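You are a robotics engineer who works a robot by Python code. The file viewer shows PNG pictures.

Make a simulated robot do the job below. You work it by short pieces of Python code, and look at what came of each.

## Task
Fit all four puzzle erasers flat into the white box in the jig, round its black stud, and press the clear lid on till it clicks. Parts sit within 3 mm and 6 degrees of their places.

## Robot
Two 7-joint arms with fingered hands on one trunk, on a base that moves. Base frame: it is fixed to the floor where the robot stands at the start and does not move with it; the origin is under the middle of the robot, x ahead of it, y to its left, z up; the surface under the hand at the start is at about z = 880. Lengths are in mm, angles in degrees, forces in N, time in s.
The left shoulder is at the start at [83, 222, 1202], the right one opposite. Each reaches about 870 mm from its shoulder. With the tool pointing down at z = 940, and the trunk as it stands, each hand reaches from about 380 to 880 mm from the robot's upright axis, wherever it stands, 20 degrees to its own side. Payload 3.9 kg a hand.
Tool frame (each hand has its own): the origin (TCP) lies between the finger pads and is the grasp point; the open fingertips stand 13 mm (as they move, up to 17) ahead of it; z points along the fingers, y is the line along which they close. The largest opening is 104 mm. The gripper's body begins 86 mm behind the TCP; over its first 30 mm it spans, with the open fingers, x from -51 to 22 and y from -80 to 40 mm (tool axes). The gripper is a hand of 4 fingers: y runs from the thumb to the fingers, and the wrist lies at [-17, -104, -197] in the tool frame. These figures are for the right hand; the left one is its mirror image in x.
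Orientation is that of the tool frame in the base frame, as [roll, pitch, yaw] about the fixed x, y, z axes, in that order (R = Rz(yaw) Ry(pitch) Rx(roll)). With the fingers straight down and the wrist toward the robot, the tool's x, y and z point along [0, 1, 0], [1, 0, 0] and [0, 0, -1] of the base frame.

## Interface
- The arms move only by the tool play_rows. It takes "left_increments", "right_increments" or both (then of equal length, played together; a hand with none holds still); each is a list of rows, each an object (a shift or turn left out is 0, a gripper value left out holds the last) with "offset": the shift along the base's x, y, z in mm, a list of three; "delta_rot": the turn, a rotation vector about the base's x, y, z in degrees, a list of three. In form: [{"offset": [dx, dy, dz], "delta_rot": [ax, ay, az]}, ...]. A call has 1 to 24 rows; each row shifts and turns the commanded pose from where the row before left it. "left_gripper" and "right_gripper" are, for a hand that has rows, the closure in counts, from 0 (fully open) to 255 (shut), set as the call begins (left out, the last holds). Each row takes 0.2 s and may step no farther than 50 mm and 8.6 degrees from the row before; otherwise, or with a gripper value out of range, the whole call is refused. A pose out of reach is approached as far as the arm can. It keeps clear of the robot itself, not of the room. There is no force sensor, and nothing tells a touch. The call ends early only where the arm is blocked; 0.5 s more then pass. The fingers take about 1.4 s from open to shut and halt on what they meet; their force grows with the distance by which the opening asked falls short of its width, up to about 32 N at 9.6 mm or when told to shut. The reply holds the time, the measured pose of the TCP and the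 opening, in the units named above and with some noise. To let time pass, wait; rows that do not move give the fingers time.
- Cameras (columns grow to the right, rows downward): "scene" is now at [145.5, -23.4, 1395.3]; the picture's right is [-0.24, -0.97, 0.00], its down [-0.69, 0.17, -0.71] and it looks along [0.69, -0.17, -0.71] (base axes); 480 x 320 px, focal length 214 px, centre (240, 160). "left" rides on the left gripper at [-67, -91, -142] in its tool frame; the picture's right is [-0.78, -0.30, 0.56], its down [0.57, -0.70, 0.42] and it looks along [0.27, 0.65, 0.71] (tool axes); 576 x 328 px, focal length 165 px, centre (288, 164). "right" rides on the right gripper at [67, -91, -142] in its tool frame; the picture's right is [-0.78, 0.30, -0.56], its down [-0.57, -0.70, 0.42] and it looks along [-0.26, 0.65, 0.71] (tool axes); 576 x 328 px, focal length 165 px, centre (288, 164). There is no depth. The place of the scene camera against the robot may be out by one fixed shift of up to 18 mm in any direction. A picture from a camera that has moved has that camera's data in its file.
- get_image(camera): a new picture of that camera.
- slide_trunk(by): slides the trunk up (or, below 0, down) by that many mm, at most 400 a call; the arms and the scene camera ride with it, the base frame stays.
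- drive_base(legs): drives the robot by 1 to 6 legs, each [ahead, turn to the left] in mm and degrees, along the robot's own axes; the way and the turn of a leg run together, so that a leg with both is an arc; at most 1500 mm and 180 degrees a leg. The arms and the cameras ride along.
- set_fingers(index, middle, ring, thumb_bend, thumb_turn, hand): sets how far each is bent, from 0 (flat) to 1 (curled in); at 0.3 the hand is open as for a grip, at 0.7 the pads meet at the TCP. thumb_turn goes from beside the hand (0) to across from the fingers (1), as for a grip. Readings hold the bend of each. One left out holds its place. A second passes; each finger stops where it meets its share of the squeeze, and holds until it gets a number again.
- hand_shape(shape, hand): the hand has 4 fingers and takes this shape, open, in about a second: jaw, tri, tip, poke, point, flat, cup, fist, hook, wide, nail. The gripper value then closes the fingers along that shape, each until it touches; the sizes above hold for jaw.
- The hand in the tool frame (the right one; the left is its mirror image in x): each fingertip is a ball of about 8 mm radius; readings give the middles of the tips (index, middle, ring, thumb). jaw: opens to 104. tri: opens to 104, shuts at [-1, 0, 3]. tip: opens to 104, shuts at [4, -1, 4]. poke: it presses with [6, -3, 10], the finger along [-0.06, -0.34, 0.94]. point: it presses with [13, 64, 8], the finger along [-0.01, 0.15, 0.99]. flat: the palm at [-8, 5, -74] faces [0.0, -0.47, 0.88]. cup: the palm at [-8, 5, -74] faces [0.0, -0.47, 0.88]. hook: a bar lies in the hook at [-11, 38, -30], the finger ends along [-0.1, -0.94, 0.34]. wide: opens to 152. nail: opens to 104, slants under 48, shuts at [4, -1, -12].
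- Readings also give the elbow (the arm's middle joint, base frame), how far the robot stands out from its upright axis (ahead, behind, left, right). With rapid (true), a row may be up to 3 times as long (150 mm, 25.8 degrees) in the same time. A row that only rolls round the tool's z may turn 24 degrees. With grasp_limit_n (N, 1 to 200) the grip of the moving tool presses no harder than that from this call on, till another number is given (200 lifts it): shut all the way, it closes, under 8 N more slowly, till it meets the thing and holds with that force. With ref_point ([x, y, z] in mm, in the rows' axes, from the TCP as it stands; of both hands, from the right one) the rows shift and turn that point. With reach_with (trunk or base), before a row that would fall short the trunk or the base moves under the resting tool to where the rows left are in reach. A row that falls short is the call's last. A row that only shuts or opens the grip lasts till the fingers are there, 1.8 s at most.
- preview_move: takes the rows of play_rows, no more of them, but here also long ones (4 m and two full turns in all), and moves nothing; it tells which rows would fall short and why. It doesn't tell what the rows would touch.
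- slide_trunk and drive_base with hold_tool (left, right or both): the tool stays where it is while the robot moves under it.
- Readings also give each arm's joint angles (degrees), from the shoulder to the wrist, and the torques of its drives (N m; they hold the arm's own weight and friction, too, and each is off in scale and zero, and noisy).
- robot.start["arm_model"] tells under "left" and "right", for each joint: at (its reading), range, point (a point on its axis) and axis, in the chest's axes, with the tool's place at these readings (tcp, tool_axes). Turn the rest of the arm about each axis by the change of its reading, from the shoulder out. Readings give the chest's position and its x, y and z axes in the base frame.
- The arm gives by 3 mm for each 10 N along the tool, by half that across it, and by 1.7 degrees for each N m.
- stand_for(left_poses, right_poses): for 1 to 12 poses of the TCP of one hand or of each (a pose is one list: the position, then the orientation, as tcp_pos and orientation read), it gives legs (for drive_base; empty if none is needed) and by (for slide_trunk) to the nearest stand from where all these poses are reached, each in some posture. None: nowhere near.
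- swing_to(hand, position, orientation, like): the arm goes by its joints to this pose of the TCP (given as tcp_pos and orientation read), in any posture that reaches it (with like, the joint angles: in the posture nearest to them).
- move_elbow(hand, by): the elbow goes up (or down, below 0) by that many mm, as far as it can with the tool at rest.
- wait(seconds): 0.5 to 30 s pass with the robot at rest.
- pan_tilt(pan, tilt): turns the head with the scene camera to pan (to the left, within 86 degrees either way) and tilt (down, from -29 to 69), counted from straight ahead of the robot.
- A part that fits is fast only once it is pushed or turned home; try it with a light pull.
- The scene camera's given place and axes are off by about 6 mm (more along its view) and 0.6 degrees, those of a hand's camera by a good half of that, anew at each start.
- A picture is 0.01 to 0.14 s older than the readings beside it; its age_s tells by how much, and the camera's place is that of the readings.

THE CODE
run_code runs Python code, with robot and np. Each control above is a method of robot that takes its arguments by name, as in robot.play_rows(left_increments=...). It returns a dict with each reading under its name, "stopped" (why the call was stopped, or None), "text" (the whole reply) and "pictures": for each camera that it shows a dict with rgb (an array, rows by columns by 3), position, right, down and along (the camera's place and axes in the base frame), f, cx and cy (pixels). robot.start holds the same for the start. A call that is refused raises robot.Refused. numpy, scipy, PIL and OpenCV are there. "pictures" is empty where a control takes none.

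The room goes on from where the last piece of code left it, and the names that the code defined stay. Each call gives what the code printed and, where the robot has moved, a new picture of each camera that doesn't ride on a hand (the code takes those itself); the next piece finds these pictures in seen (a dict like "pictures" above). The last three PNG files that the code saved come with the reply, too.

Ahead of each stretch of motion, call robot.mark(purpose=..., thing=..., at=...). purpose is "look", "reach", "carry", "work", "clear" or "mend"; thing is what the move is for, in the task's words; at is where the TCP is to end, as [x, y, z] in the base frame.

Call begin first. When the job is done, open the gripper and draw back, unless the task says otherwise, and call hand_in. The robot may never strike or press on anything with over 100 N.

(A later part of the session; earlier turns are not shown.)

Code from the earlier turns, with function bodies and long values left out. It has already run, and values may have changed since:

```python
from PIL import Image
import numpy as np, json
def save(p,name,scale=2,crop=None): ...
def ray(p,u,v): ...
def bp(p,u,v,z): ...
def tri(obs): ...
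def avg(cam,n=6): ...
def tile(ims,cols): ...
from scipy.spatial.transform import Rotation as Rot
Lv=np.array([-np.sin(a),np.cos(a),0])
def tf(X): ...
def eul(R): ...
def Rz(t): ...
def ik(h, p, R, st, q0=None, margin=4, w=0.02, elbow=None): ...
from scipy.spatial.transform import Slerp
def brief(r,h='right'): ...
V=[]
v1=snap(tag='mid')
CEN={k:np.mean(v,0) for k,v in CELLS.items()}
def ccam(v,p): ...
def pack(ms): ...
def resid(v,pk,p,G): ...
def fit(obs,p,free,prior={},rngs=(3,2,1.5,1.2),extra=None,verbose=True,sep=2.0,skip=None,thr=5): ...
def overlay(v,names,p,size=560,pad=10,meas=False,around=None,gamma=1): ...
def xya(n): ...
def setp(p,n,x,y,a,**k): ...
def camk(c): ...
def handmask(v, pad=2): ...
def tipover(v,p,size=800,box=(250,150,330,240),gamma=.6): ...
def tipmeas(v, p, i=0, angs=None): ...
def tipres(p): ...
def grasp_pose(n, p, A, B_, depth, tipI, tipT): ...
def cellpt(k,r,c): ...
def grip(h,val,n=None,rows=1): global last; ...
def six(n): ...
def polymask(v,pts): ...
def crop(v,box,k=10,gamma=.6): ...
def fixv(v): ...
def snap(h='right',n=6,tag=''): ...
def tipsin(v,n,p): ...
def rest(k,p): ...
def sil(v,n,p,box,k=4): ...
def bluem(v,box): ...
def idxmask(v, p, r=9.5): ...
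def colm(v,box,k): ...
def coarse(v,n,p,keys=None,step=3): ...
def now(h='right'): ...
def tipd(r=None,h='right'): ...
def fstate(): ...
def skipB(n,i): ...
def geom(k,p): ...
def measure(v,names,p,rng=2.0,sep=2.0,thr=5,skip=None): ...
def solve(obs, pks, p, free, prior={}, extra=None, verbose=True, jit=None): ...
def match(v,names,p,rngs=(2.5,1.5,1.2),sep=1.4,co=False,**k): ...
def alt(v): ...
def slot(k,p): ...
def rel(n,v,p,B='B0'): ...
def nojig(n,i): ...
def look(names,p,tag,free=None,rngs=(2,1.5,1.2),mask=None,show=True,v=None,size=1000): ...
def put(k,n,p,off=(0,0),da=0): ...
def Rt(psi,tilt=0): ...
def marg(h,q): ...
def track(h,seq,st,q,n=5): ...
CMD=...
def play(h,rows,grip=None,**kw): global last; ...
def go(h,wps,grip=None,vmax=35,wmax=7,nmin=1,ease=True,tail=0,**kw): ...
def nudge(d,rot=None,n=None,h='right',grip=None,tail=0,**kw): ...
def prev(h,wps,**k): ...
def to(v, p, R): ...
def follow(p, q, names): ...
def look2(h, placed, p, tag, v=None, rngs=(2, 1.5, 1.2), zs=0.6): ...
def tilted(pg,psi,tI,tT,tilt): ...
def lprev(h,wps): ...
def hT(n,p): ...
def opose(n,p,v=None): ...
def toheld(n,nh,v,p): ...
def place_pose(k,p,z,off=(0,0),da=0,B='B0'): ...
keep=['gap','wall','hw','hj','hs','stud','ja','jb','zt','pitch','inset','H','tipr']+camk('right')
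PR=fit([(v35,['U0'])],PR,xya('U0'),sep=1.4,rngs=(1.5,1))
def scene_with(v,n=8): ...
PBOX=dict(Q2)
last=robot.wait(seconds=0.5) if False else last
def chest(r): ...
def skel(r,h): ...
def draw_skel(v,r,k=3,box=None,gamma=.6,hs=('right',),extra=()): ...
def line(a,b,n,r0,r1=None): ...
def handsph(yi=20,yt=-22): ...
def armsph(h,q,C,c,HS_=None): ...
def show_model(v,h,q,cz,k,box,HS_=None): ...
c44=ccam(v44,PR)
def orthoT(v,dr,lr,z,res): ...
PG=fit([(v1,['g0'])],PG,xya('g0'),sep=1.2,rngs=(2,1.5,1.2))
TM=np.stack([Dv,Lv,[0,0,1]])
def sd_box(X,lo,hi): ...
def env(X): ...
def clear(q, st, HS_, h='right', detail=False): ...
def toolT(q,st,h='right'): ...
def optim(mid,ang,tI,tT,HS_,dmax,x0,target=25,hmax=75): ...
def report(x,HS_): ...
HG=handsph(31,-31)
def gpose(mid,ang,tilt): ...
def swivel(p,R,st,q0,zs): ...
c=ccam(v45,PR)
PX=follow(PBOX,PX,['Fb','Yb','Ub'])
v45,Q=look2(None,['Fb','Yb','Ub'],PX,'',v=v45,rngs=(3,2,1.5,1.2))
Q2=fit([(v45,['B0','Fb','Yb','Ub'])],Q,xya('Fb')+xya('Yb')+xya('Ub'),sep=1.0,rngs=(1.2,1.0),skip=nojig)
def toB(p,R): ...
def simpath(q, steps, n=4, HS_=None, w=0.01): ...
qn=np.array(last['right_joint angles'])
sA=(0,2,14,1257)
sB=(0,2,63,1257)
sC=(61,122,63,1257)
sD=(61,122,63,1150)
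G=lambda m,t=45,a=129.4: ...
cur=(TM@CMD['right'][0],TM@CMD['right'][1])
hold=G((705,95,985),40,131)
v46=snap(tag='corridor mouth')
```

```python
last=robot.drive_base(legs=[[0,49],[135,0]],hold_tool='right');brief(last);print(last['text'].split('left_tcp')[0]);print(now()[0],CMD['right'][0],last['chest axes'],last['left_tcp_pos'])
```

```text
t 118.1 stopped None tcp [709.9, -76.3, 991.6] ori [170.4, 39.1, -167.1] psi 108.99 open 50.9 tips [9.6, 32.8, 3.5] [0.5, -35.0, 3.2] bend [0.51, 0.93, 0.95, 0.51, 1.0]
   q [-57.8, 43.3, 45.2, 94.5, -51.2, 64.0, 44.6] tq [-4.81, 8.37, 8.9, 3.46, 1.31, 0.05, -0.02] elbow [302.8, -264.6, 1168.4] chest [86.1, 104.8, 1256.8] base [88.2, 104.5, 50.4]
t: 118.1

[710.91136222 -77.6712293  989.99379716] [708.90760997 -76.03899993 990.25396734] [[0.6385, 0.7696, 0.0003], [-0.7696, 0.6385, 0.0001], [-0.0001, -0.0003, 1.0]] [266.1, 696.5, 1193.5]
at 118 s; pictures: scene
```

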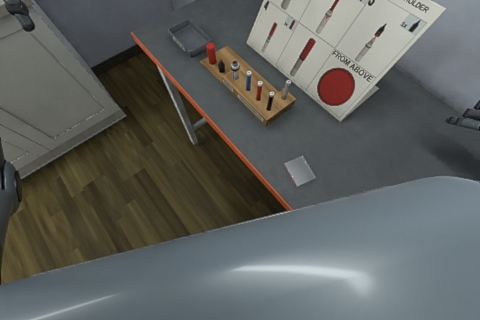

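```python
def stT():
    C,c=chest(last);C=TM@C;c=TM@c;return (c[0],c[1],np.degrees(np.arctan2(C[1,0],C[0,0])),c[2])
def check(HS_=None):
    q=np.array(last['right_joint angles']);st=stT();t,R,pts=toolT(q,st)
    print('model tcp',t.round(),'read',tf(last['right_tcp_pos']),'elbow',pts[3].round(),'st',np.round(st),clear(q,st,HS_ or HG,detail=True))
go('right',[toB(*G((790,190,960),45,129.4))],vmax=28);check()
last=robot.slide_trunk(by=-105,hold_tool='right');brief(last);check()
robot.mark(purpose='look',thing='green puzzle eraser and the sign',at=[float(x) for x in CMD['right'][0]])
last=robot.pan_tilt(pan=-50,tilt=42)
v47=snap(tag='corridor');Image.fromarray(crop(v47,(0,0,576,328),2,.7)).save('c.png')
S7=avg('scene',4);S7['cam']='scene';Image.fromarray(crop(S7,(0,0,480,320),3,.7)).save('o1.png')
```

```text
t 120.0 stopped None tcp [813.7, -5.3, 967.6] ori [169.1, 43.9, -169.6] psi 108.01 open 50.9 tips [9.6, 32.8, 3.5] [0.5, -35.0, 3.2] bend [0.51, 0.93, 0.95, 0.51, 1.0]
   q [-36.0, 51.2, 34.3, 79.8, -55.8, 57.6, 45.0] tq [0.39, 13.0, 7.97, 3.39, 1.2, -0.09, 0.0] elbow [397.5, -223.7, 1122.9] chest [86.4, 105.2, 1256.8] base [88.1, 104.4, 50.4]
   cmd [813.69  -4.3  965.35] [ 169.35   43.99 -169.55]
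model tcp [791. 188. 968.] read [791.5 188.9 967.6] elbow [ 437. -125. 1121.] st [  59.  123.   64. 1257.] {}
t 122.2 stopped None tcp [814.0, -5.2, 967.5] ori [169.1, 43.7, -169.5] psi 108.08 open 50.9 tips [9.6, 32.8, 3.5] [0.5, -35.0, 3.2] bend [0.51, 0.93, 0.95, 0.51, 1.0]
   q [-43.5, 58.6, 45.3, 86.1, -52.9, 59.9, 56.2] tq [0.01, 11.53, 8.92, 2.2, 1.25, -0.27, -0.01] elbow [401.0, -246.4, 1063.2] chest [86.9, 105.1, 1151.2] base [88.1, 104.4, 50.4]
model tcp [792. 189. 968.] read [791.7 189.1 967.5] elbow [ 449. -143. 1063.] st [  59.  123.   64. 1151.] {}
view 47 corridor [ 704.  -144.  1008.1] [814.1  -5.3 967.1]
   settled tcp [814.45  -5.79 966.31] [ 169.18   43.96 -169.67]
at 124 s; pictures: scene, c.png, o1.png
```

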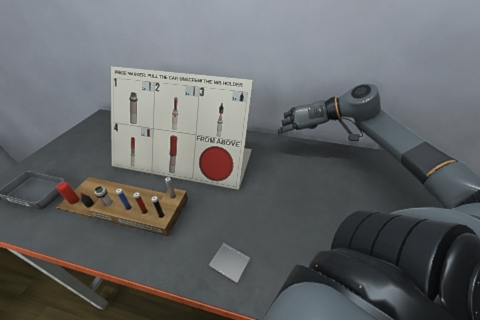

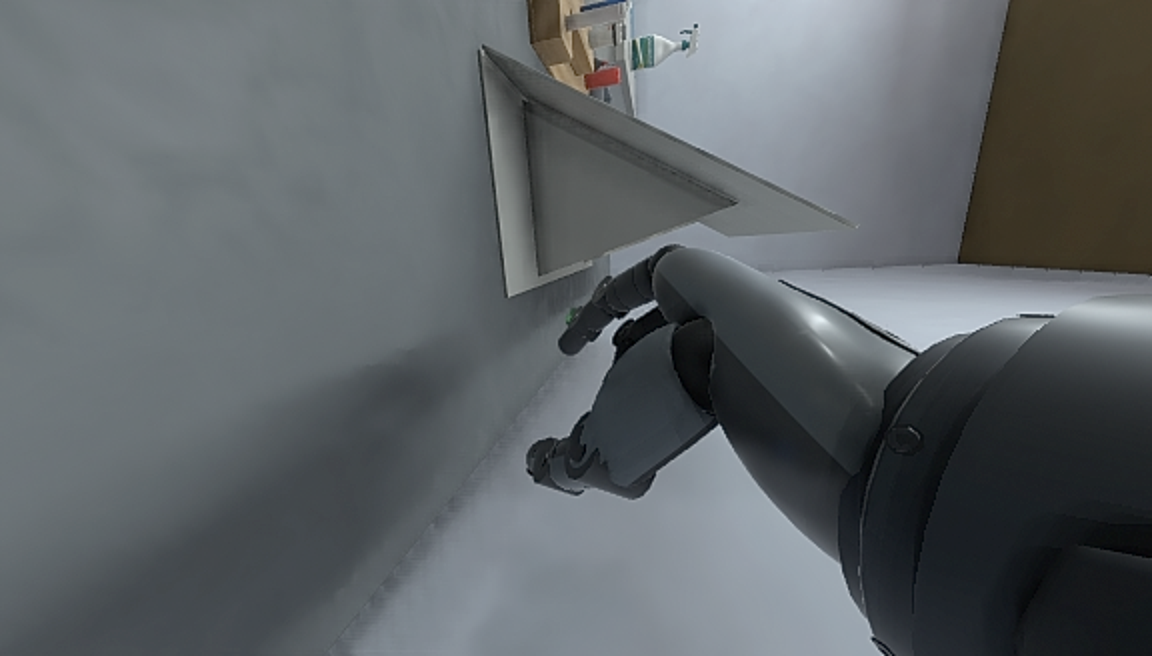

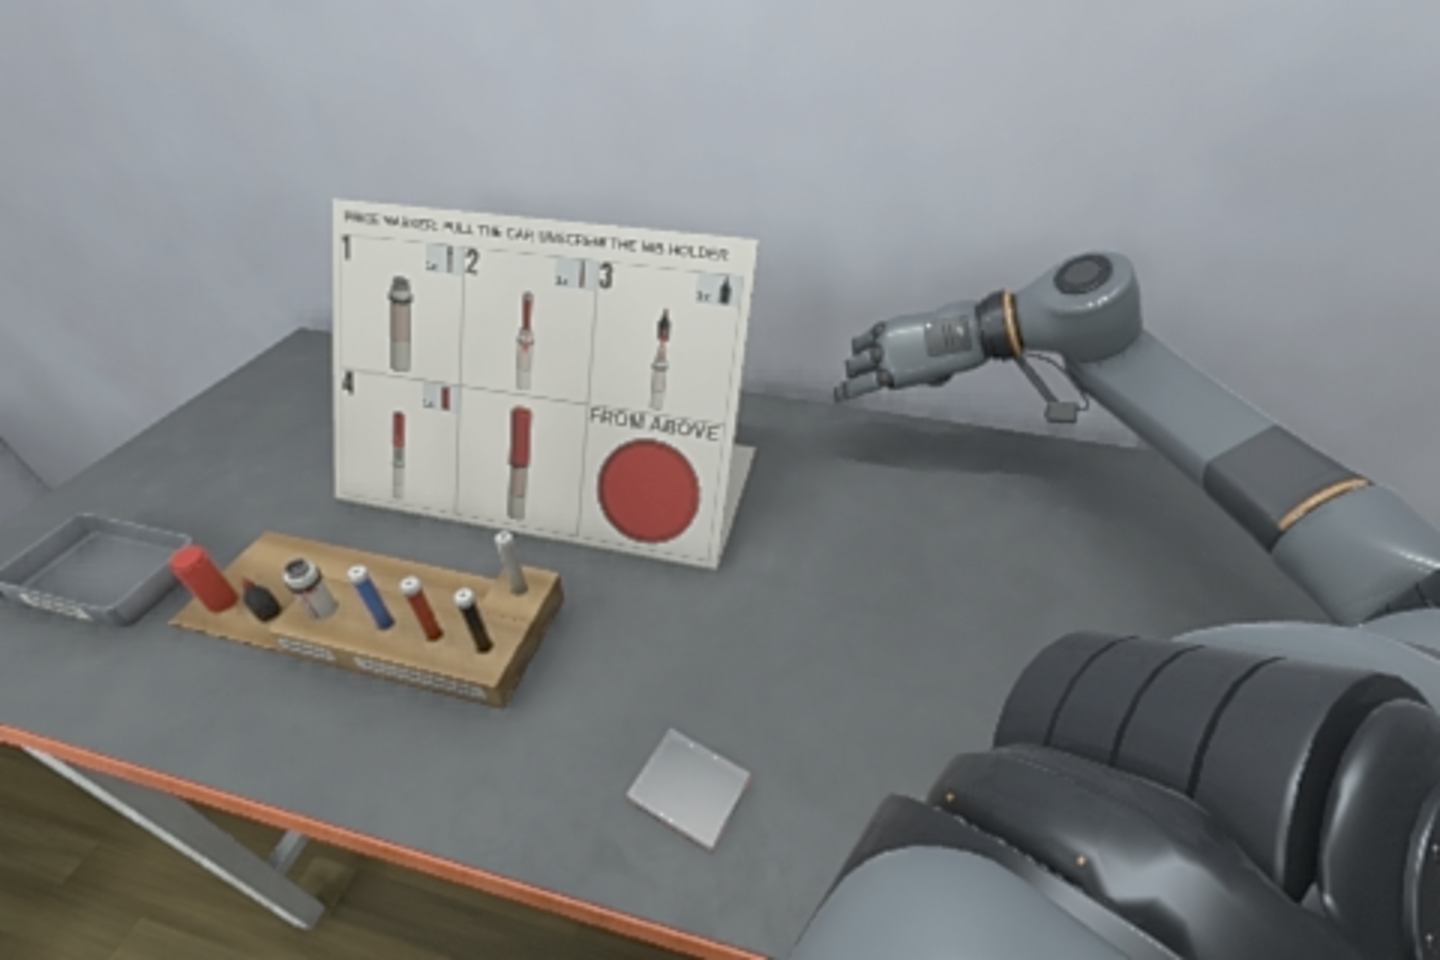

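```python
c=ccam(v47,PR)
def onl(c,u,v,l):
    d=ray(c,u,v);o=c['position'];return tf(o+d*(l-o@Lv)/(d@Lv))
print('apex',onl(c,738/2,203/2,387),'foot',onl(c,538/2,275/2,387),'top corner',onl(c,857/2,227/2,302),'top left',onl(c,726/2,236/2,712),'plate',onl(c,507/2,296/2,304))
print(tf(tri([(c,857/2,227/2),(c44,863/2,227/2)])[0]))
qn=np.array(last['right_joint angles']);sD=stT();cur=(TM@CMD['right'][0],TM@CMD['right'][1])
simpath(qn,[(*cur,sD),(*G((820,330,945)),sD),(*G((826,450,935)),sD),(*G((824,505,925)),sD),(*G((821,519.5,890)),sD)],n=6)
robot.mark(purpose='reach',thing='green puzzle eraser',at=[921,309,895])
go('right',[toB(*G((815,280,950))),toB(*G((825,400,940)))],vmax=24);check()
v48=snap(tag='in corridor');idxmask(v48,PR,8);Image.fromarray(crop(v48,(0,0,576,328),2,.7)).save('c.png')
Image.fromarray(overlay(v48,['g0'],PG,600,pad=15,gamma=.6)).save('o1.png')
```

```text
apex [ 682.3  387.  1086.1] foot [740.9 387.  882.2] top corner [ 713.   302.  1143.1] top left [ 705.2  712.  1137.4] plate [753.  304.  881.3]
[ 712.9  303.5 1143.5]
[821. 330. 950.] [  59.  123.   64. 1151.] q [-20  70  21  78 -56  48  63] err 0.0 elbow [ 521.  -66. 1063.] {'wall': (40, 33), 'sup': (38, 14)}
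[827. 450. 940.] [  59.  123.   64. 1151.] q [  8  69  -2  67 -63  43  69] err 0.0 elbow [ 557.   23. 1055.] {'sup': (18, 3), 'wall': (34, 33), 'sign': (43, 44)}
[825. 505. 930.] [  59.  123.   64. 1151.] q [ 21  65 -11  60 -67  42  70] err 0.0 elbow [ 563.   71. 1048.] {'sign': (43, 44), 'sup': (27, 34), 'wall': (34, 33), 'plate': (55, 16)}
[822. 519. 895.] [  59.  123.   64. 1151.] q [ 22  61 -12  57 -68  40  66] err 0.0 elbow [ 557.   88. 1031.] {'sign': (48, 44), 'sup': (11, 34), 'wall': (36, 33), 'plate': (26, 15), 'table': (34, 14)}
t 126.0 stopped None tcp [897.2, 189.5, 947.7] ori [169.3, 43.7, -169.4] psi 108.04 open 50.9 tips [9.6, 32.8, 3.5] [0.5, -35.0, 3.2] bend [0.51, 0.93, 0.95, 0.51, 1.0]
   q [-4.7, 73.0, 6.0, 72.6, -55.9, 43.8, 65.6] tq [7.3, 16.1, 8.55, 2.59, 1.1, -0.47, 0.09] elbow [525.8, -148.2, 1070.2] chest [86.9, 105.2, 1151.3] base [88.1, 104.4, 50.4]
   cmd [897.77 191.29 945.35] [ 169.35   43.99 -169.55]
model tcp [826. 398. 948.] read [826.1 398.  947.7] elbow [ 547.  -20. 1068.] st [  59.  123.   64. 1151.] {'sup': (19, 3), 'wall': (35, 33)}
view 48 in corridor [788.6  50.6 989.2] [897.2 189.5 947.7]
   settled tcp [898.92 188.75 946.84] [ 169.34   43.82 -169.54]
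at 126 s; pictures: scene, c.png, o1.png
```

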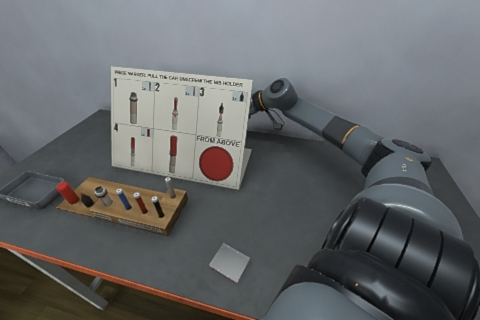

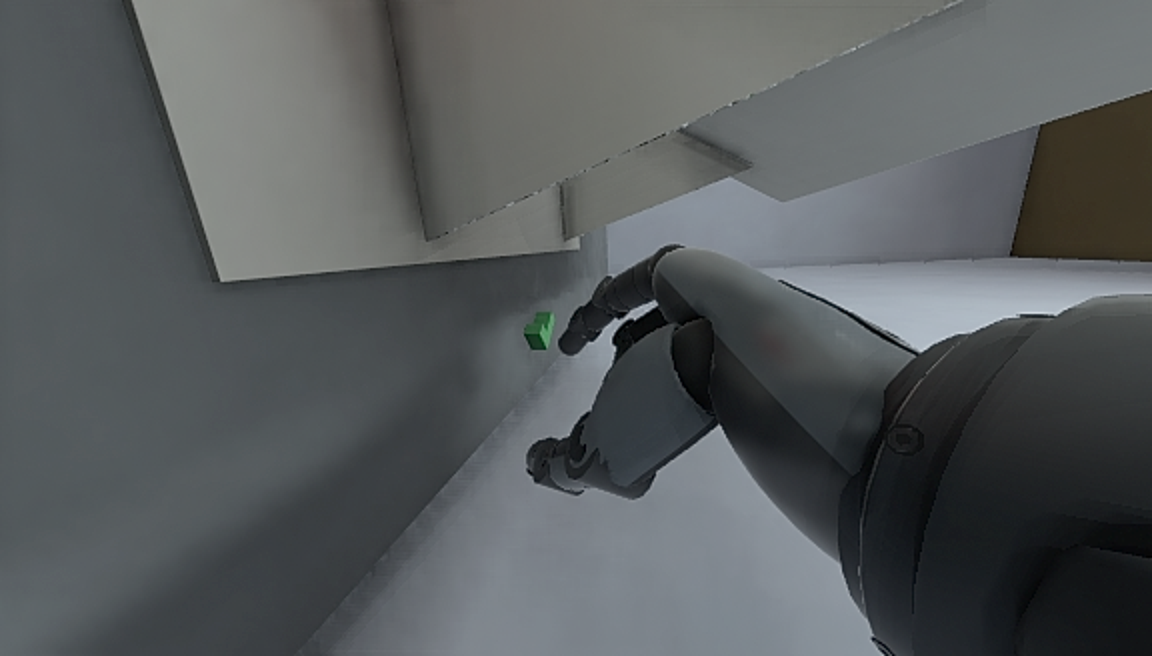

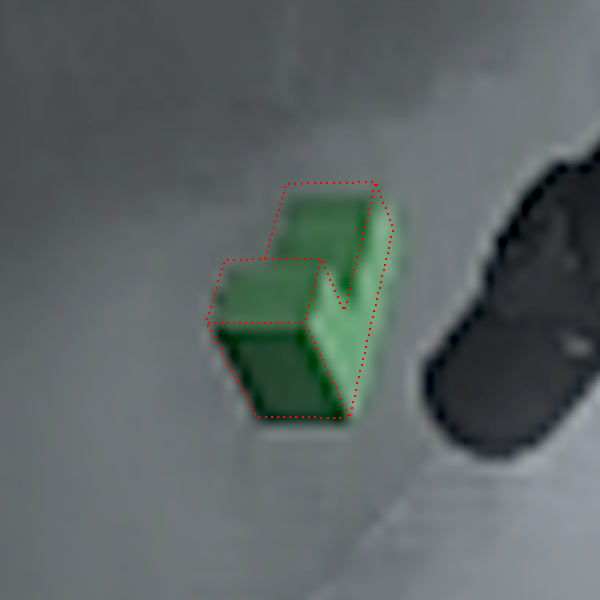

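```python
PG.update({k:PR[k] for k in keep})
Qg=fit([(v48,['g0'])],PG,xya('g0')+['g0.z'],dict({'g0.z':(0,1)}),sep=1.2,rngs=(2,1.5,1.2))
go('right',[toB(*G((824,480,932))),toB(*G((822,515,920)))],vmax=18);check()
v49=snap(tag='above g');idxmask(v49,PR,8)
Qg=coarse(v49,'g0',Qg);Qg=fit([(v49,['g0'])],Qg,xya('g0')+['g0.z'],dict({'g0.z':(0,1)}),sep=1.2,rngs=(2,1.5,1.2))
og=[(v,None) for v in (v1,v48,v49)];pk=[match(v1,['g0'],PG,rngs=(1.5,1.2),sep=1.2),match(v48,['g0'],Qg,rngs=(2,1.5,1.2),sep=1.2),pack(measure(v49,['g0'],Qg,1.2,1.2))]
Qj=solve(og,pk,Qg,xya('g0')+['g0.z'],{'g0.z':(0,.7)},jit=(.9,.12));print(tf([Qj['g0.x'],Qj['g0.y'],0]),Qj['g0.a']+13.8)
Image.fromarray(tile([overlay(v49,['g0'],Qg,700,pad=20,gamma=.6,meas=True),tipover(v49,PR,700,(230,155,320,245))],2)).save('o1.png');Image.fromarray(crop(v49,(0,0,576,328),2,.7)).save('c.png')
```

```text
g0.x=922.81(0.90) g0.y=308.43(1.68) g0.a=-66.11(0.62) g0.z=0.66(0.68)
rms [(58, 0.17)]
t 128.3 stopped None tcp [922.5, 300.8, 927.2] ori [169.2, 43.7, -169.5] psi 108.01 open 50.9 tips [9.6, 32.8, 3.5] [0.5, -35.0, 3.2] bend [0.51, 0.93, 0.95, 0.51, 1.0]
   q [22.5, 66.1, -15.0, 59.4, -63.7, 40.5, 69.3] tq [10.98, 15.66, 8.5, 3.7, 1.22, -0.52, -0.03] elbow [567.1, -59.9, 1055.6] chest [86.8, 105.1, 1151.3] base [88.1, 104.4, 50.4]
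   cmd [922.29 303.68 925.35] [ 169.35   43.99 -169.55]
model tcp [825. 513. 928.] read [824.1 512.2 927.2] elbow [ 566.   76. 1053.] st [  59.  123.   64. 1151.] {'sign': (46, 44), 'sup': (20, 34), 'wall': (37, 33), 'plate': (53, 16)}
view 49 above g [812.  162.9 969.1] [922.5 300.8 927.2]
   settled tcp [922.31 301.12 926.95] [ 169.19   43.81 -169.65]
coarse [920.99 308.76 -66.17] 7.0
g0.x=921.03(0.47) g0.y=308.71(0.61) g0.a=-66.09(0.38) g0.z=0.83(0.34)
rms [(127, 0.18)]
g0.x=921.74(0.92) g0.y=308.56(1.14) g0.a=-65.94(0.51) g0.z=0.34(0.55)
rms [(29, 0.16), (58, 0.17), (127, 0.18)] cost 8.8
jit [[0.04, 0.01, 0.07, 0.01, -0.01, -0.01], [-0.55, 0.27, -0.28, -0.01, 0.03, 0.06], [0.51, -0.28, -0.35, -0.0, 0.01, -0.03]]
[821.5 519.5   0. ] -52.14480878737123
at 128 s; pictures: scene, o1.png, c.png
```

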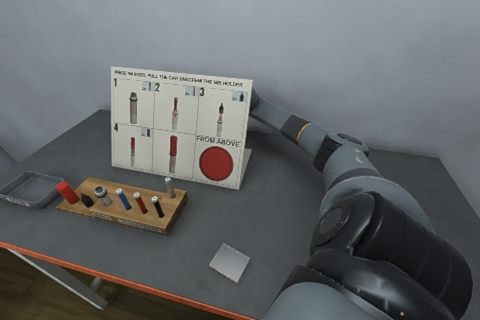

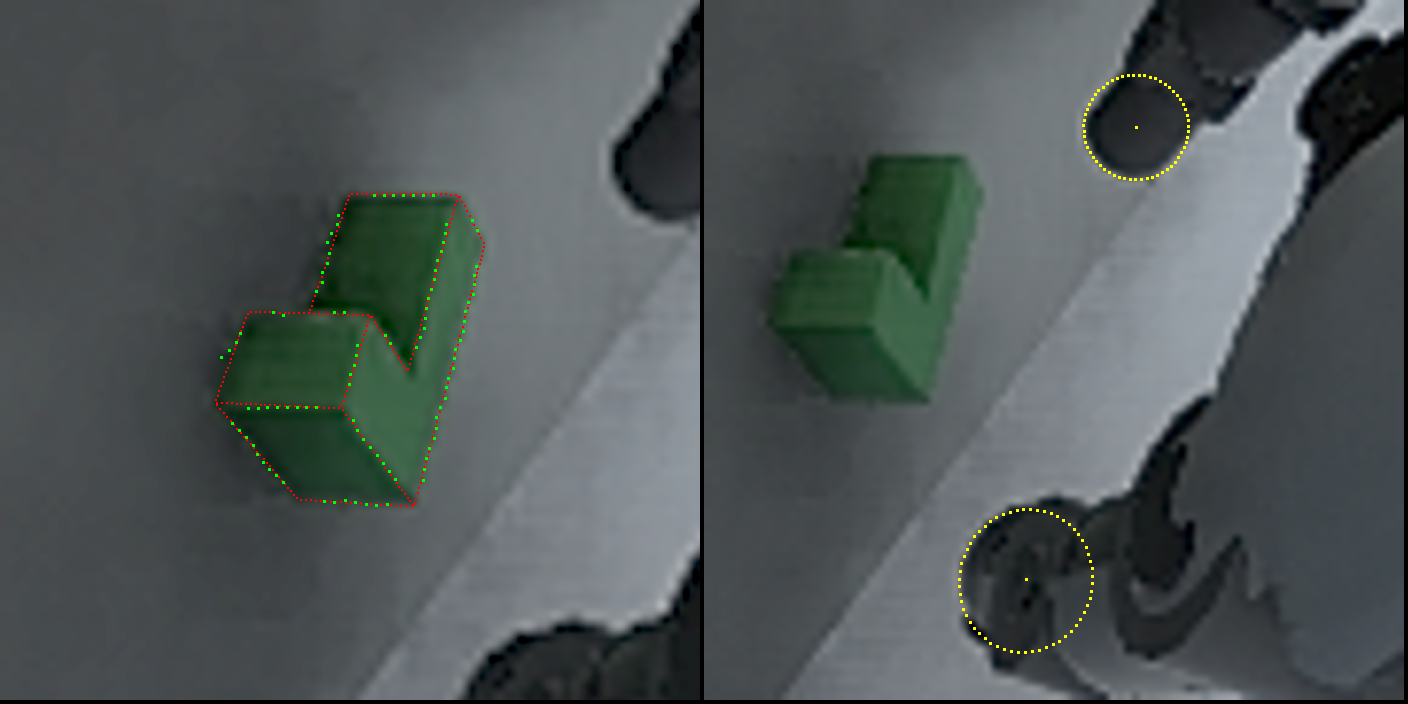

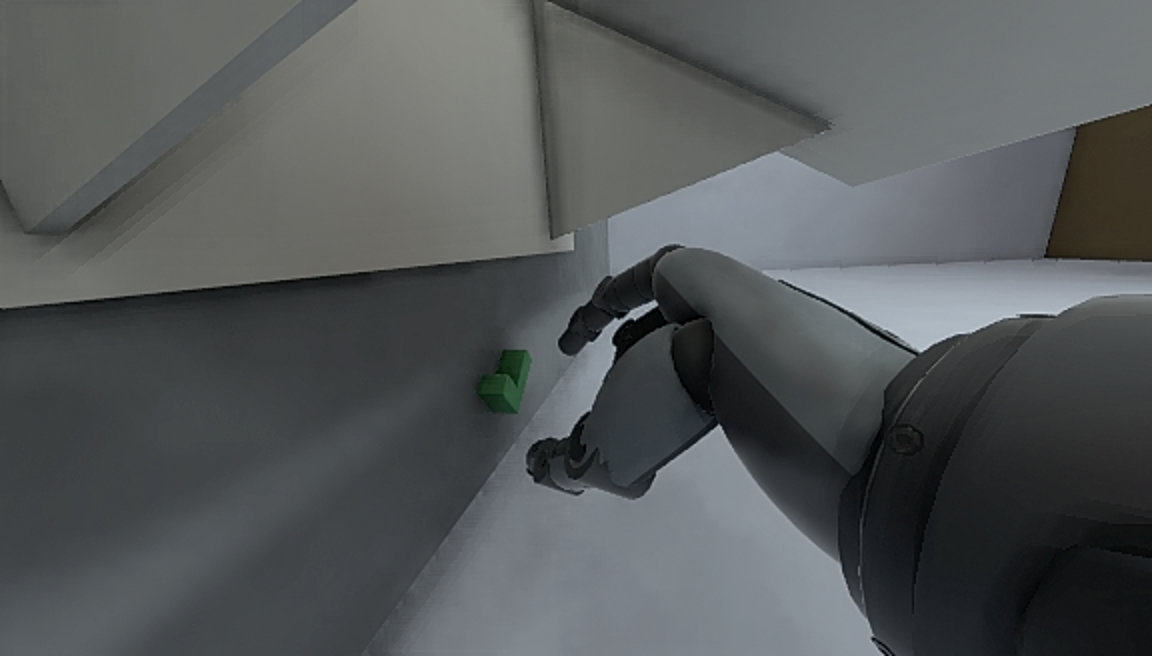

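```python
R,t=opose('g0',Qg);mid=t+R@np.array([(CEN['g'][0]-1)*PR['pitch'],2.6,10.6]);print(mid,tf(mid))
pg,Rg=gpose(mid,Qg['g0.a']+180,45);pc,Rc=to(v49,pg,Rg);print(pc)
go('right',[(pc+[0,0,14],Rc),(pc,Rc)],grip=140,vmax=9,tail=1);check();fstate()
v50=snap(tag='at g');idxmask(v50,PR,8)
Q=fit([(v50,['g0'])],Qg,xya('g0')+['g0.z'],{'g0.z':(0,1)},sep=1.2,rngs=(2,1.5,1));print(tipsin(v50,'g0',Q))
Image.fromarray(tile([overlay(v50,['g0'],Q,700,pad=20,gamma=.6,meas=True),tipover(v50,PR,700,(240,155,320,245))],2)).save('o1.png')
```

```text
[922.13616131 312.62503515 891.09248116] [820.9 523.6 891.1]
[923.28513549 314.78106626 894.84855105]
t 129.7 stopped None tcp [924.8, 314.3, 896.8] ori [169.4, 44.2, -170.9] psi 106.53 open 47.2 tips [9.9, 30.2, 3.7] [-1.1, -32.0, 3.2] bend [0.52, 0.93, 0.95, 0.52, 1.0]
   q [23.3, 62.5, -16.8, 57.3, -64.9, 36.9, 67.7] tq [11.95, 15.12, 8.27, 3.58, 1.1, -0.52, 0.05] elbow [566.2, -48.9, 1039.1] chest [86.9, 105.2, 1151.3] base [88.1, 104.4, 50.4]
   cmd [923.29 314.78 894.85] [ 169.51   44.16 -171.14]
model tcp [823. 525. 897.] read [823.1 525.8 896.8] elbow [ 561.   87. 1039.] st [  59.  123.   64. 1151.] {'sign': (55, 48), 'sup': (4, 34), 'wall': (39, 33), 'table': (36, 14), 'plate': (28, 15)}
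129.7 open 47.2 d 63.2 [ 9.9 30.2  3.7] [ -1.1 -32.    3.2] mid [-10.4  -4.3 -46.1] [0.52, 0.93, 0.95, 0.52, 1.0] [924.8, 314.3, 896.8]
view 50 at g [811.1 177.5 936.6] [924.8 314.3 896.8]
   settled tcp [925.39 312.73 895.39] [ 169.45   44.38 -170.96]
g0.x=920.56(0.66) g0.y=305.34(0.82) g0.a=-65.66(0.62) g0.z=0.65(0.31)
rms [(89, 0.26)]
[[-36.25   7.37   9.51]
 [ 26.91   6.14   9.41]]
at 130 s; pictures: scene, o1.png
```

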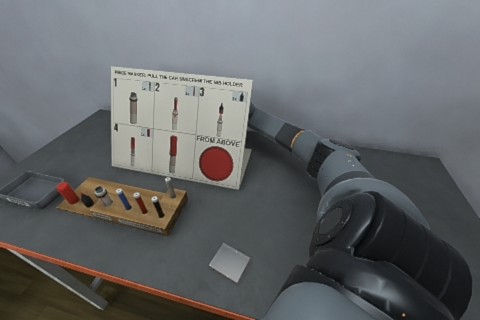

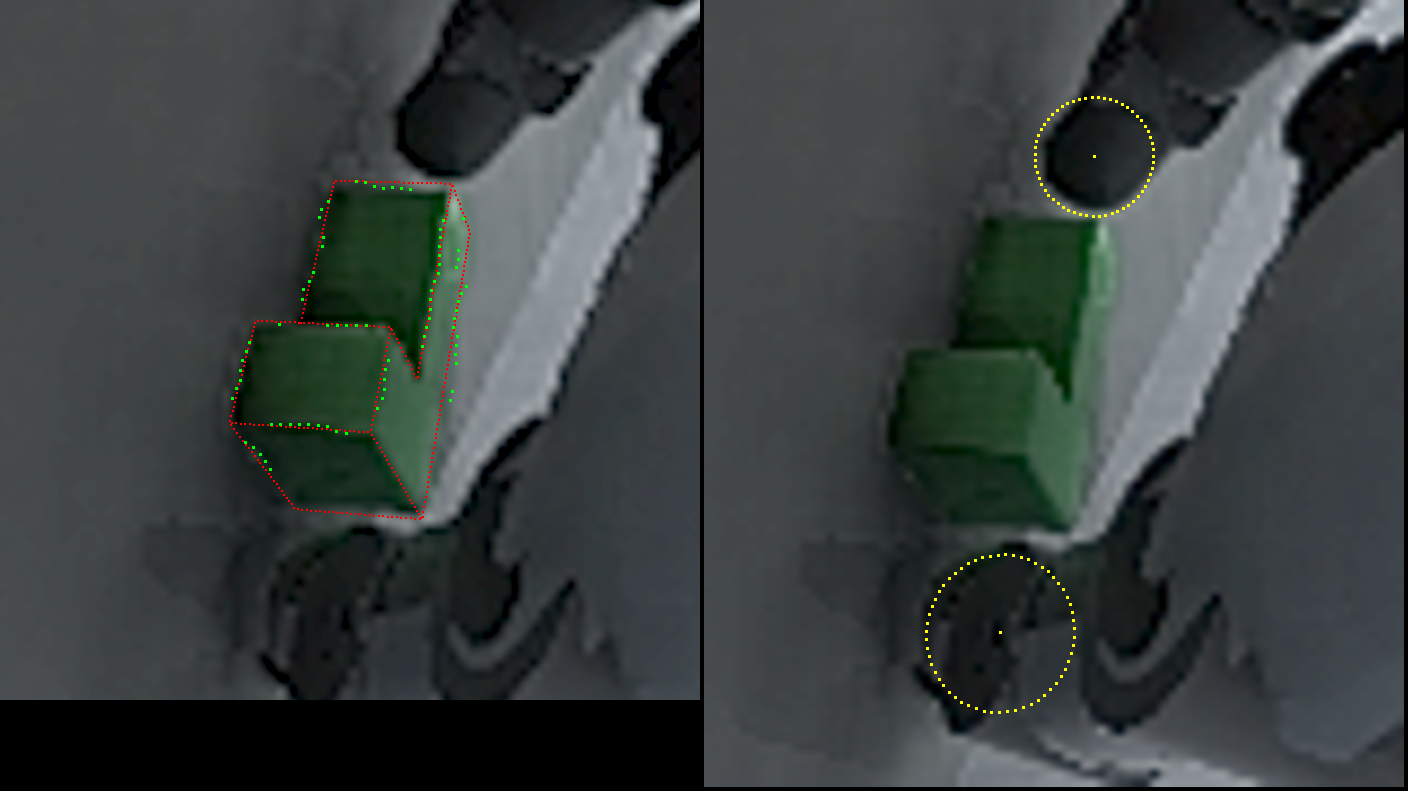

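```python
def bright(v,g=2.2):
    w={k:x for k,x in v.items() if k!='_c'};w['rgb']=np.clip(v['rgb'].astype(float)*g,0,255).astype('uint8');return w
b50=bright(avg('right',12)|{k:v50[k] for k in ('cam','tcp','R','tips','mask')});b50['mask']=np.zeros_like(v50['mask']);b49=bright(v49)
d=ray(ccam(v50,PR),270,195);ims=[]
for s in (-3,0,3,6):
    q=dict(Q);q['g0.x']+=d[0]*s;q['g0.y']+=d[1]*s;q['g0.z']+=d[2]*s
    q=fit([(b50,['g0'])],q,xya('g0')+['g0.z'],{'g0.z':(0,1.5)},sep=1.6,rngs=(1.5,1.2,1),thr=8);print(tipsin(v50,'g0',q).tolist());ims.append(overlay(b50,['g0'],q,500,pad=8,gamma=.9,meas=True))
q=fit([(b49,['g0'])],Qg,xya('g0')+['g0.z'],{'g0.z':(0,1.5)},sep=1.6,rngs=(1.5,1.2,1),thr=8);ims.append(overlay(b49,['g0'],q,500,pad=8,gamma=.9,meas=True))
Image.fromarray(tile(ims,3)).save('o1.png')
```

```text
g0.x=922.34(0.52) g0.y=307.48(0.56) g0.a=-65.62(0.32) g0.z=-0.09(0.23)
rms [(110, 0.34)]
[[-35.02, 4.88, 10.25], [28.13, 3.62, 10.15]]
g0.x=922.33(0.52) g0.y=307.48(0.56) g0.a=-65.62(0.32) g0.z=-0.09(0.23)
rms [(110, 0.34)]
[[-35.02, 4.89, 10.25], [28.13, 3.62, 10.15]]
g0.x=922.34(0.52) g0.y=307.49(0.56) g0.a=-65.62(0.32) g0.z=-0.09(0.23)
rms [(110, 0.34)]
[[-35.02, 4.88, 10.25], [28.13, 3.61, 10.15]]
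g0.x=922.34(0.52) g0.y=307.49(0.56) g0.a=-65.62(0.32) g0.z=-0.09(0.23)
rms [(110, 0.34)]
[[-35.02, 4.88, 10.25], [28.13, 3.61, 10.15]]
g0.x=921.03(0.44) g0.y=308.65(0.55) g0.a=-65.86(0.31) g0.z=0.85(0.33)
rms [(116, 0.2)]
at 130 s; pictures: o1.png
```

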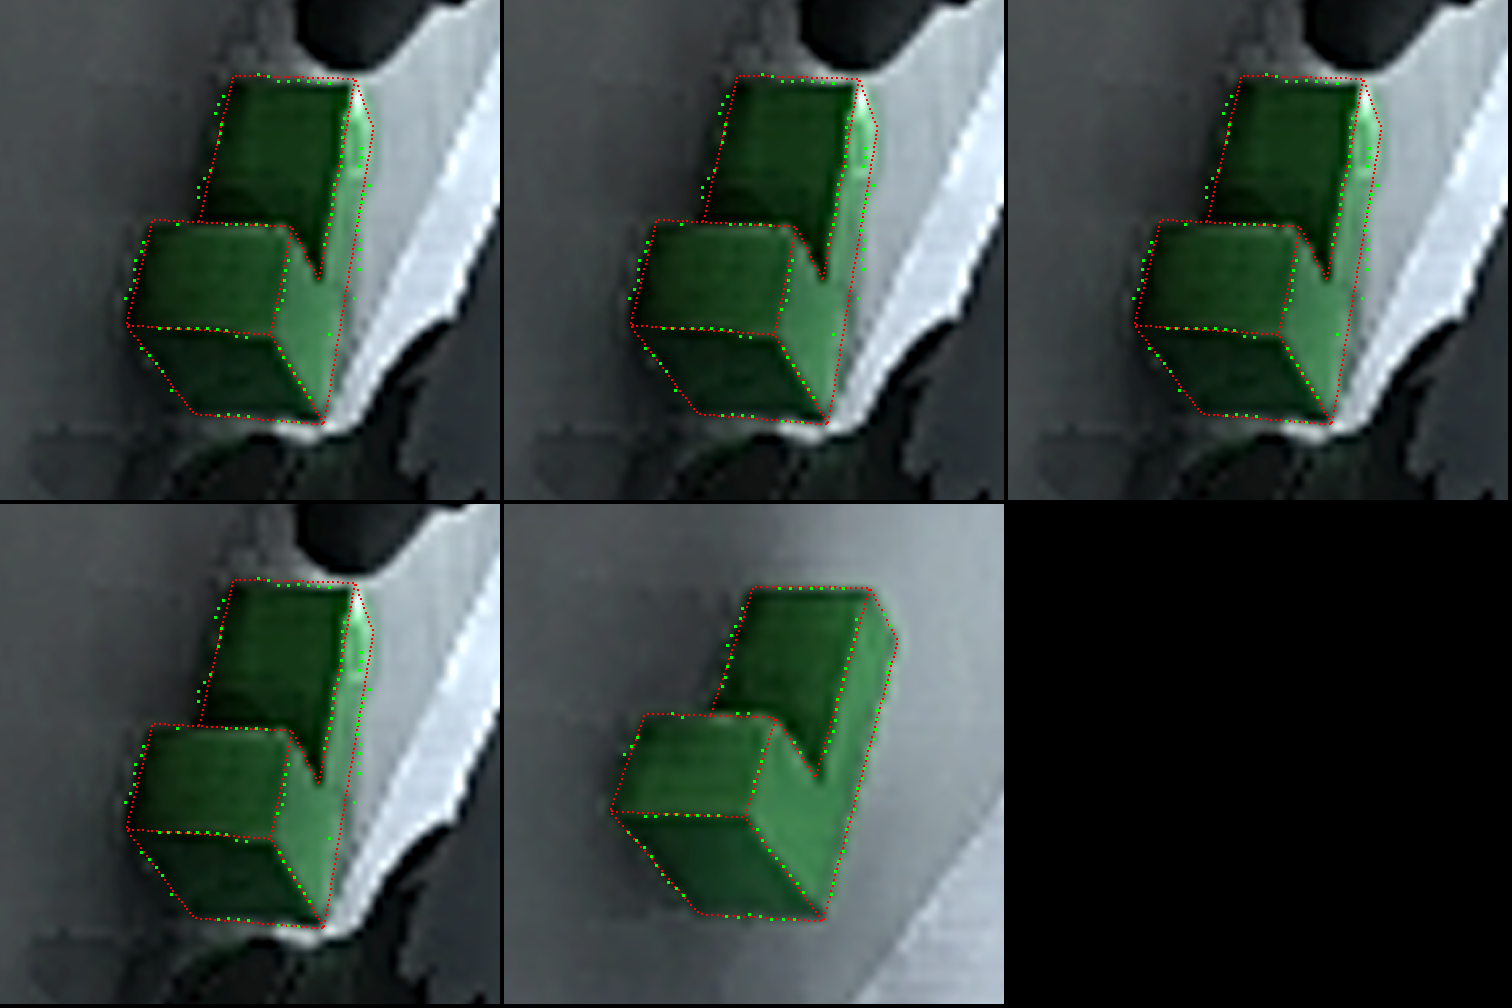

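```python
import inspect
print({k:round(float(v),2) for k,v in Q.items() if k.startswith('g')})
print({k:round(float(v),2) for k,v in PBOX.items() if np.isscalar(v)})
```

```text
{'gap': 0.57, 'g0.x': 920.56, 'g0.y': 305.34, 'g0.a': -65.66, 'g0.z': 0.65}
{'pitch': 12.53, 'inset': 0.59, 'H': 14.77, 'zt': 879.66, 'gap': 0.57, 'wall': 2.76, 'hw': 10.03, 'hf': 2.0, 'hj': 3.09, 'hs': 10.44, 'stud': 5.25, 'ja': 45.23, 'jb': 51.69, 'F0.x': 804.11, 'F0.y': -133.29, 'F0.a': 55.66, 'U0.x': 638.39, 'U0.y': -214.0, 'U0.a': 48.74, 'B0.x': 391.01, 'B0.y': -102.31, 'B0.a': -13.65, 'Y0.x': 372.64, 'Y0.y': -265.36, 'Y0.a': -82.42, 'right.t0': 3.27, 'right.t1': -0.07, 'right.t2': 2.78, 'right.r0': 0.11, 'right.r1': -0.1, 'right.r2': 0.33, 'left.t0': -0.54, 'left.t1': -1.82, 'left.t2': 1.27, 'left.r0': 0.01, 'left.r1': -0.16, 'left.r2': -0.04, 'tipr': 7.06, 'Fh.x': -2.3, 'Fh.y': 4.97, 'Fh.a': 45.01, 'Fh.z': -14.73, 'Fh.rx': -0.01, 'Fh.ry': 0.4, 'F1.x': 764.08, 'F1.y': -149.78, 'F1.a': 232.61, 'F2.x': 778.31, 'F2.y': -133.99, 'F2.a': 79.42, 'v140517381813696.0': 0.19, 'v140517381813696.1': 0.12, 'v140517381813696.2': -0.36, 'v140517381813696.3': 0.02, 'v140517381813696.4': 0.02, 'v140517381813696.5': -0.04, 'v140517402908096.0': -0.02, 'v140517402908096.1': -0.0, 'v140517402908096.2': 0.06, 'v140517402908096.3': 0.0, 'v140517402908096.4': -0.01, 'v140517402908096.5': -0.02, 'v140517381810368.0': 0.05, 'v140517381810368.1': 0.2, 'v140517381810368.2': 0.12, 'v140517381810368.3': 0.03, 'v140517381810368.4': -0.01, 'v140517381810368.5': 0.01, 'v140517382035776.0': 0.14, 'v140517382035776.1': -0.07, 'v140517382035776.2': 0.04, 'v140517382035776.3': 0.01, 'v140517382035776.4': -0.01, 'v140517382035776.5': 0.0, 'v140517376511872.0': -0.04, 'v140517376511872.1': -0.05, 'v140517376511872.2': -0.05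, 'v140517376511872.3': -0.0, 'v140517376511872.4': 0.01, 'v140517376511872.5': -0.0, 'v140517376246656.0': 0.04, 'v140517376246656.1': 0.05, 'v140517376246656.2': -0.04, 'v140517376246656.3': 0.01, 'v140517376246656.4': 0.0, 'v140517376246656.5': 0.0, 'v140517376257344.0': -0.37, 'v140517376257344.1': -0.25, 'v140517376257344.2': 0.26, 'v140517376257344.3': -0.06, 'v140517376257344.4': 0.01, 'v140517376257344.5': -0.02, 'F3.x': 779.82, 'F3.y': -132.62, 'F3.a': 82.76, 'B0.z': 1.48, 'Fb.x': 381.3, 'Fb.y': -114.9, 'Fb.a': -13.65, 'Fb.z': 3.48, 'scene.t0': -6.11, 'scene.t1': -1.55, 'Yh.x': -1.35, 'Yh.y': 0.43, 'Yh.z': -13.5, 'Yh.a': 15.07, 'Yh.rx': -0.3, 'Yh.ry': 0.2, 'Uh.x': 0.69, 'Uh.y': 3.23, 'Uh.a': -78.74, 'Uh.z': -15.6, 'Uh.rx': 1.4, 'Uh.ry': 1.64, 'Yb.x': 377.57, 'Yb.y': -90.44, 'Yb.a': -13.66, 'Yb.z': 3.48, 'Ub.x': 401.48, 'Ub.y': -116.92, 'Ub.a': -13.21, 'Ub.z': 3.48}
at 130 s; pictures: none, as the robot has not moved
```

```python
check()
v=snap(tag='v51');idxmask(v,PR,8)
vb=bright(v)
print({k:round(float(x),2) for k,x in Qg.items() if k.startswith('g0')})
q=dict(Qg);setp(q,'g0',922.3,307.5,-65.6)
q=fit([(vb,['g0'])],q,xya('g0'),{},rngs=(2,1.5,1.2))
print(tipsin(v,'g0',q))
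Image.fromarray(overlay(vb,['g0'],q,900,pad=15,gamma=.8,meas=True)).save('o1.png')
save(vb,'o2.png',2)
print(CEN, PR['pitch'])
```

```text
model tcp [823. 525. 897.] read [823.1 525.8 896.8] elbow [ 561.   87. 1039.] st [  59.  123.   64. 1151.] {'sign': (55, 48), 'sup': (4, 34), 'wall': (39, 33), 'table': (36, 14), 'plate': (28, 15)}
view 51 v51 [811.1 177.5 936.6] [924.8 314.3 896.8]
   settled tcp [925.39 312.73 895.39] [ 169.45   44.38 -170.96]
{'g0.x': 921.03, 'g0.y': 308.71, 'g0.a': -66.09, 'g0.z': 0.83}
g0.x=920.53(0.16) g0.y=304.80(0.23) g0.a=-67.10(0.43)
rms [(82, 0.43)]
[[-36.91   6.68   9.33]
 [ 26.25   7.05   9.23]]
{'g': array([0.75, 0.25]), 'U': array([0.4, 3. ]), 'F': array([2. , 3.2]), 'Y': array([2.8, 1.4])} 12.529968858933447
at 130 s; pictures: o1.png, o2.png
```

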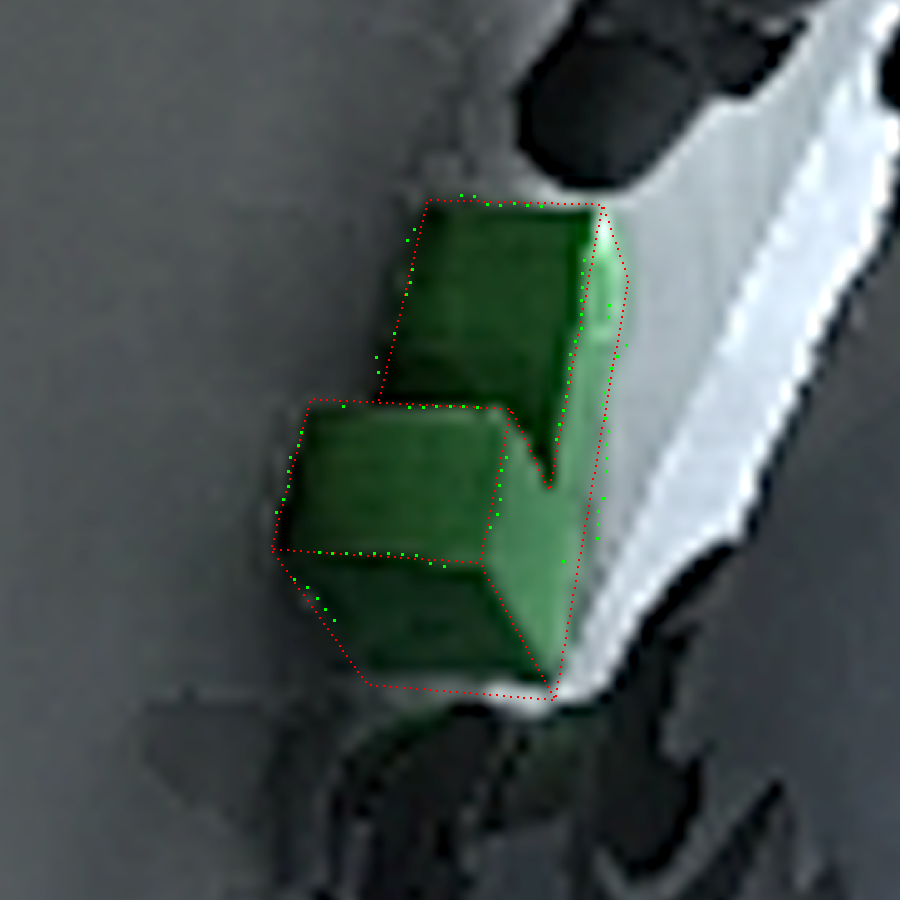

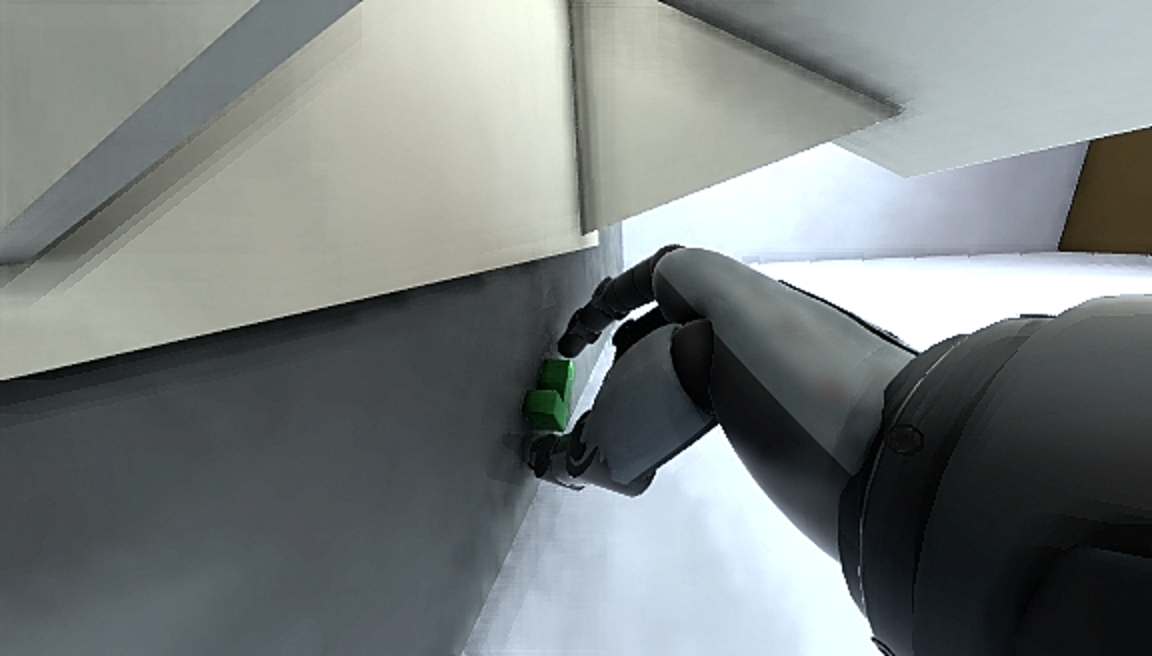

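```python
for i in range(3):
    v=snap(tag='');idxmask(v,PR,8)
    vb=bright(v)
    q=dict(Qg);setp(q,'g0',921.3,306.5,-66)
    q=fit([(vb,['g0'])],q,xya('g0'),{},rngs=(2,1.5,1.2),verbose=False)
    print('fixed z',tipsin(v,'g0',q).ravel())
    q=fit([(vb,['g0'])],q,xya('g0')+['g0.z'],{'g0.z':(0.7,3)},rngs=(1.5,1.2))
    print('free z',tipsin(v,'g0',q).ravel())
for k in range(46,51):
    print(k,V[k]['tcp'].round(1),np.round(eul(V[k]['R']),1),np.round(V[k]['position'],1))
```

```text
view 52  [811.1 177.5 936.6] [924.8 314.3 896.8]
   settled tcp [925.39 312.73 895.39] [ 169.45   44.38 -170.96]
fixed z [-36.94   6.79   9.33  26.23   7.11   9.23]
g0.x=921.31(0.66) g0.y=305.82(0.84) g0.a=-66.82(0.47) g0.z=0.39(0.32)
rms [(78, 0.39)]
free z [-36.24   5.75   9.77  26.93   5.8    9.67]
view 53  [811.1 177.5 936.6] [924.8 314.3 896.8]
   settled tcp [925.39 312.73 895.39] [ 169.45   44.38 -170.96]
fixed z [-36.93   6.68   9.33  26.24   7.07   9.23]
g0.x=921.35(0.67) g0.y=305.86(0.85) g0.a=-66.84(0.47) g0.z=0.38(0.33)
rms [(77, 0.38)]
free z [-36.22   5.68   9.78  26.94   5.75   9.68]
view 54  [811.1 177.5 936.6] [924.8 314.3 896.8]
   settled tcp [925.39 312.73 895.39] [ 169.45   44.38 -170.96]
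fixed z [-36.92   6.67   9.33  26.24   7.07   9.23]
g0.x=921.42(0.67) g0.y=305.95(0.85) g0.a=-66.84(0.47) g0.z=0.35(0.33)
rms [(77, 0.39)]
free z [-36.17   5.58   9.81  27.     5.66   9.71]
46 [710.4 -75.8 992.1] [ 170.9   39.  -166.7] [ 608.2 -215.4 1047.9]
47 [814.5  -5.8 966.3] [ 169.2   44.  -169.7] [ 704.  -144.  1008.1]
48 [898.9 188.8 946.8] [ 169.3   43.8 -169.5] [788.6  50.6 989.2]
49 [922.3 301.1 926.9] [ 169.2   43.8 -169.7] [812.  162.9 969.1]
50 [925.4 312.7 895.4] [ 169.5   44.4 -171. ] [811.1 177.5 936.6]
at 130 s; pictures: none, as the robot has not moved
```

```python
robot.mark(purpose='reach',thing='green puzzle eraser',at=[922,312,895])
d=Rz(-66.5)@np.array([2.0,-2.3,0.0])
print(d,TM@d)
play('right',[dict(offset=[float(x) for x in d]),dict(offset=[0,0,0])])
grip('right',186,12,rows=5)
last=robot.wait(seconds=0.6);brief(last,'right')
v=snap(tag='g closed');idxmask(v,PR,8);vb=bright(v)
q=fit([(vb,['g0'])],q,xya('g0')+['g0.z'],{'g0.z':(0.7,3)},rngs=(2,1.5,1.2))
print(tipsin(v,'g0',q).ravel(),v['tips'])
Image.fromarray(overlay(vb,['g0'],q,900,pad=15,gamma=.8,meas=True)).save('o1.png')
check()
```

```text
[-1.31174003 -2.75124301  0.        ] [-0.61761221 -2.98472028  0.        ]
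t 130.4 stopped None tcp [922.0, 309.3, 897.9] ori [169.4, 44.2, -171.0] psi 106.43 open 47.2 tips [9.9, 30.2, 3.7] [-1.1, -32.0, 3.2] bend [0.52, 0.93, 0.95, 0.52, 1.0]
   q [22.4, 62.9, -16.4, 58.2, -64.7, 36.7, 67.9] tq [11.67, 14.05, 8.67, 3.23, 1.15, -0.29, -0.06] elbow [562.6, -51.2, 1034.5] chest [86.8, 105.1, 1151.3] base [88.1, 104.4, 50.4]
   cmd [921.97 312.03 894.85] [ 169.51   44.16 -171.14]
t 132.1 stopped None tcp [922.0, 309.3, 897.7] ori [169.4, 44.2, -171.0] psi 106.43 open 31.7 tips [8.2, 21.9, 4.1] [-2.0, -23.7, 3.3] bend [0.59, 0.98, 1.0, 0.58, 1.0]
   q [22.4, 62.9, -16.4, 58.2, -64.7, 36.7, 67.9] tq [11.87, 14.44, 8.32, 3.9, 1.11, -0.46, 0.01] elbow [562.6, -51.2, 1034.5] chest [86.9, 105.1, 1151.3] base [88.1, 104.4, 50.4]
t 132.7 stopped None tcp [922.0, 309.3, 897.7] ori [169.4, 44.2, -171.0] psi 106.43 open 31.5 tips [8.2, 21.9, 4.1] [0.3, -24.6, 3.7] bend [0.59, 1.0, 1.0, 0.58, 1.0]
   q [22.4, 62.9, -16.4, 58.2, -64.7, 36.7, 67.9] tq [11.77, 14.76, 8.09, 3.3, 1.1, -0.42, -0.03] elbow [562.6, -51.2, 1034.5] chest [86.8, 105.1, 1151.3] base [88.1, 104.4, 50.4]
view 55 g closed [808.9 174.8 938.2] [922.  309.3 897.7]
   settled tcp [923.39 309.85 896.94] [ 169.48   44.38 -171.02]
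g0.x=925.15(0.82) g0.y=309.70(1.04) g0.a=-63.48(0.61) g0.z=-2.32(0.41)
rms [(63, 0.34)]
[-23.93  -0.36  13.84  23.15  -3.38  13.58] [[  8.2  21.9   4.1]
 [-11.1  -3.1 -57.1]
 [-30.2  -5.  -64.1]
 [  0.3 -24.6   3.7]]
model tcp [822. 521. 897.] read [821.6 520.3 897.7] elbow [ 561.   83. 1039.] st [  59.  123.   64. 1151.] {'sign': (55, 44), 'sup': (7, 34), 'wall': (40, 33), 'table': (36, 14), 'plate': (27, 15)}
at 133 s; pictures: scene, o1.png
```

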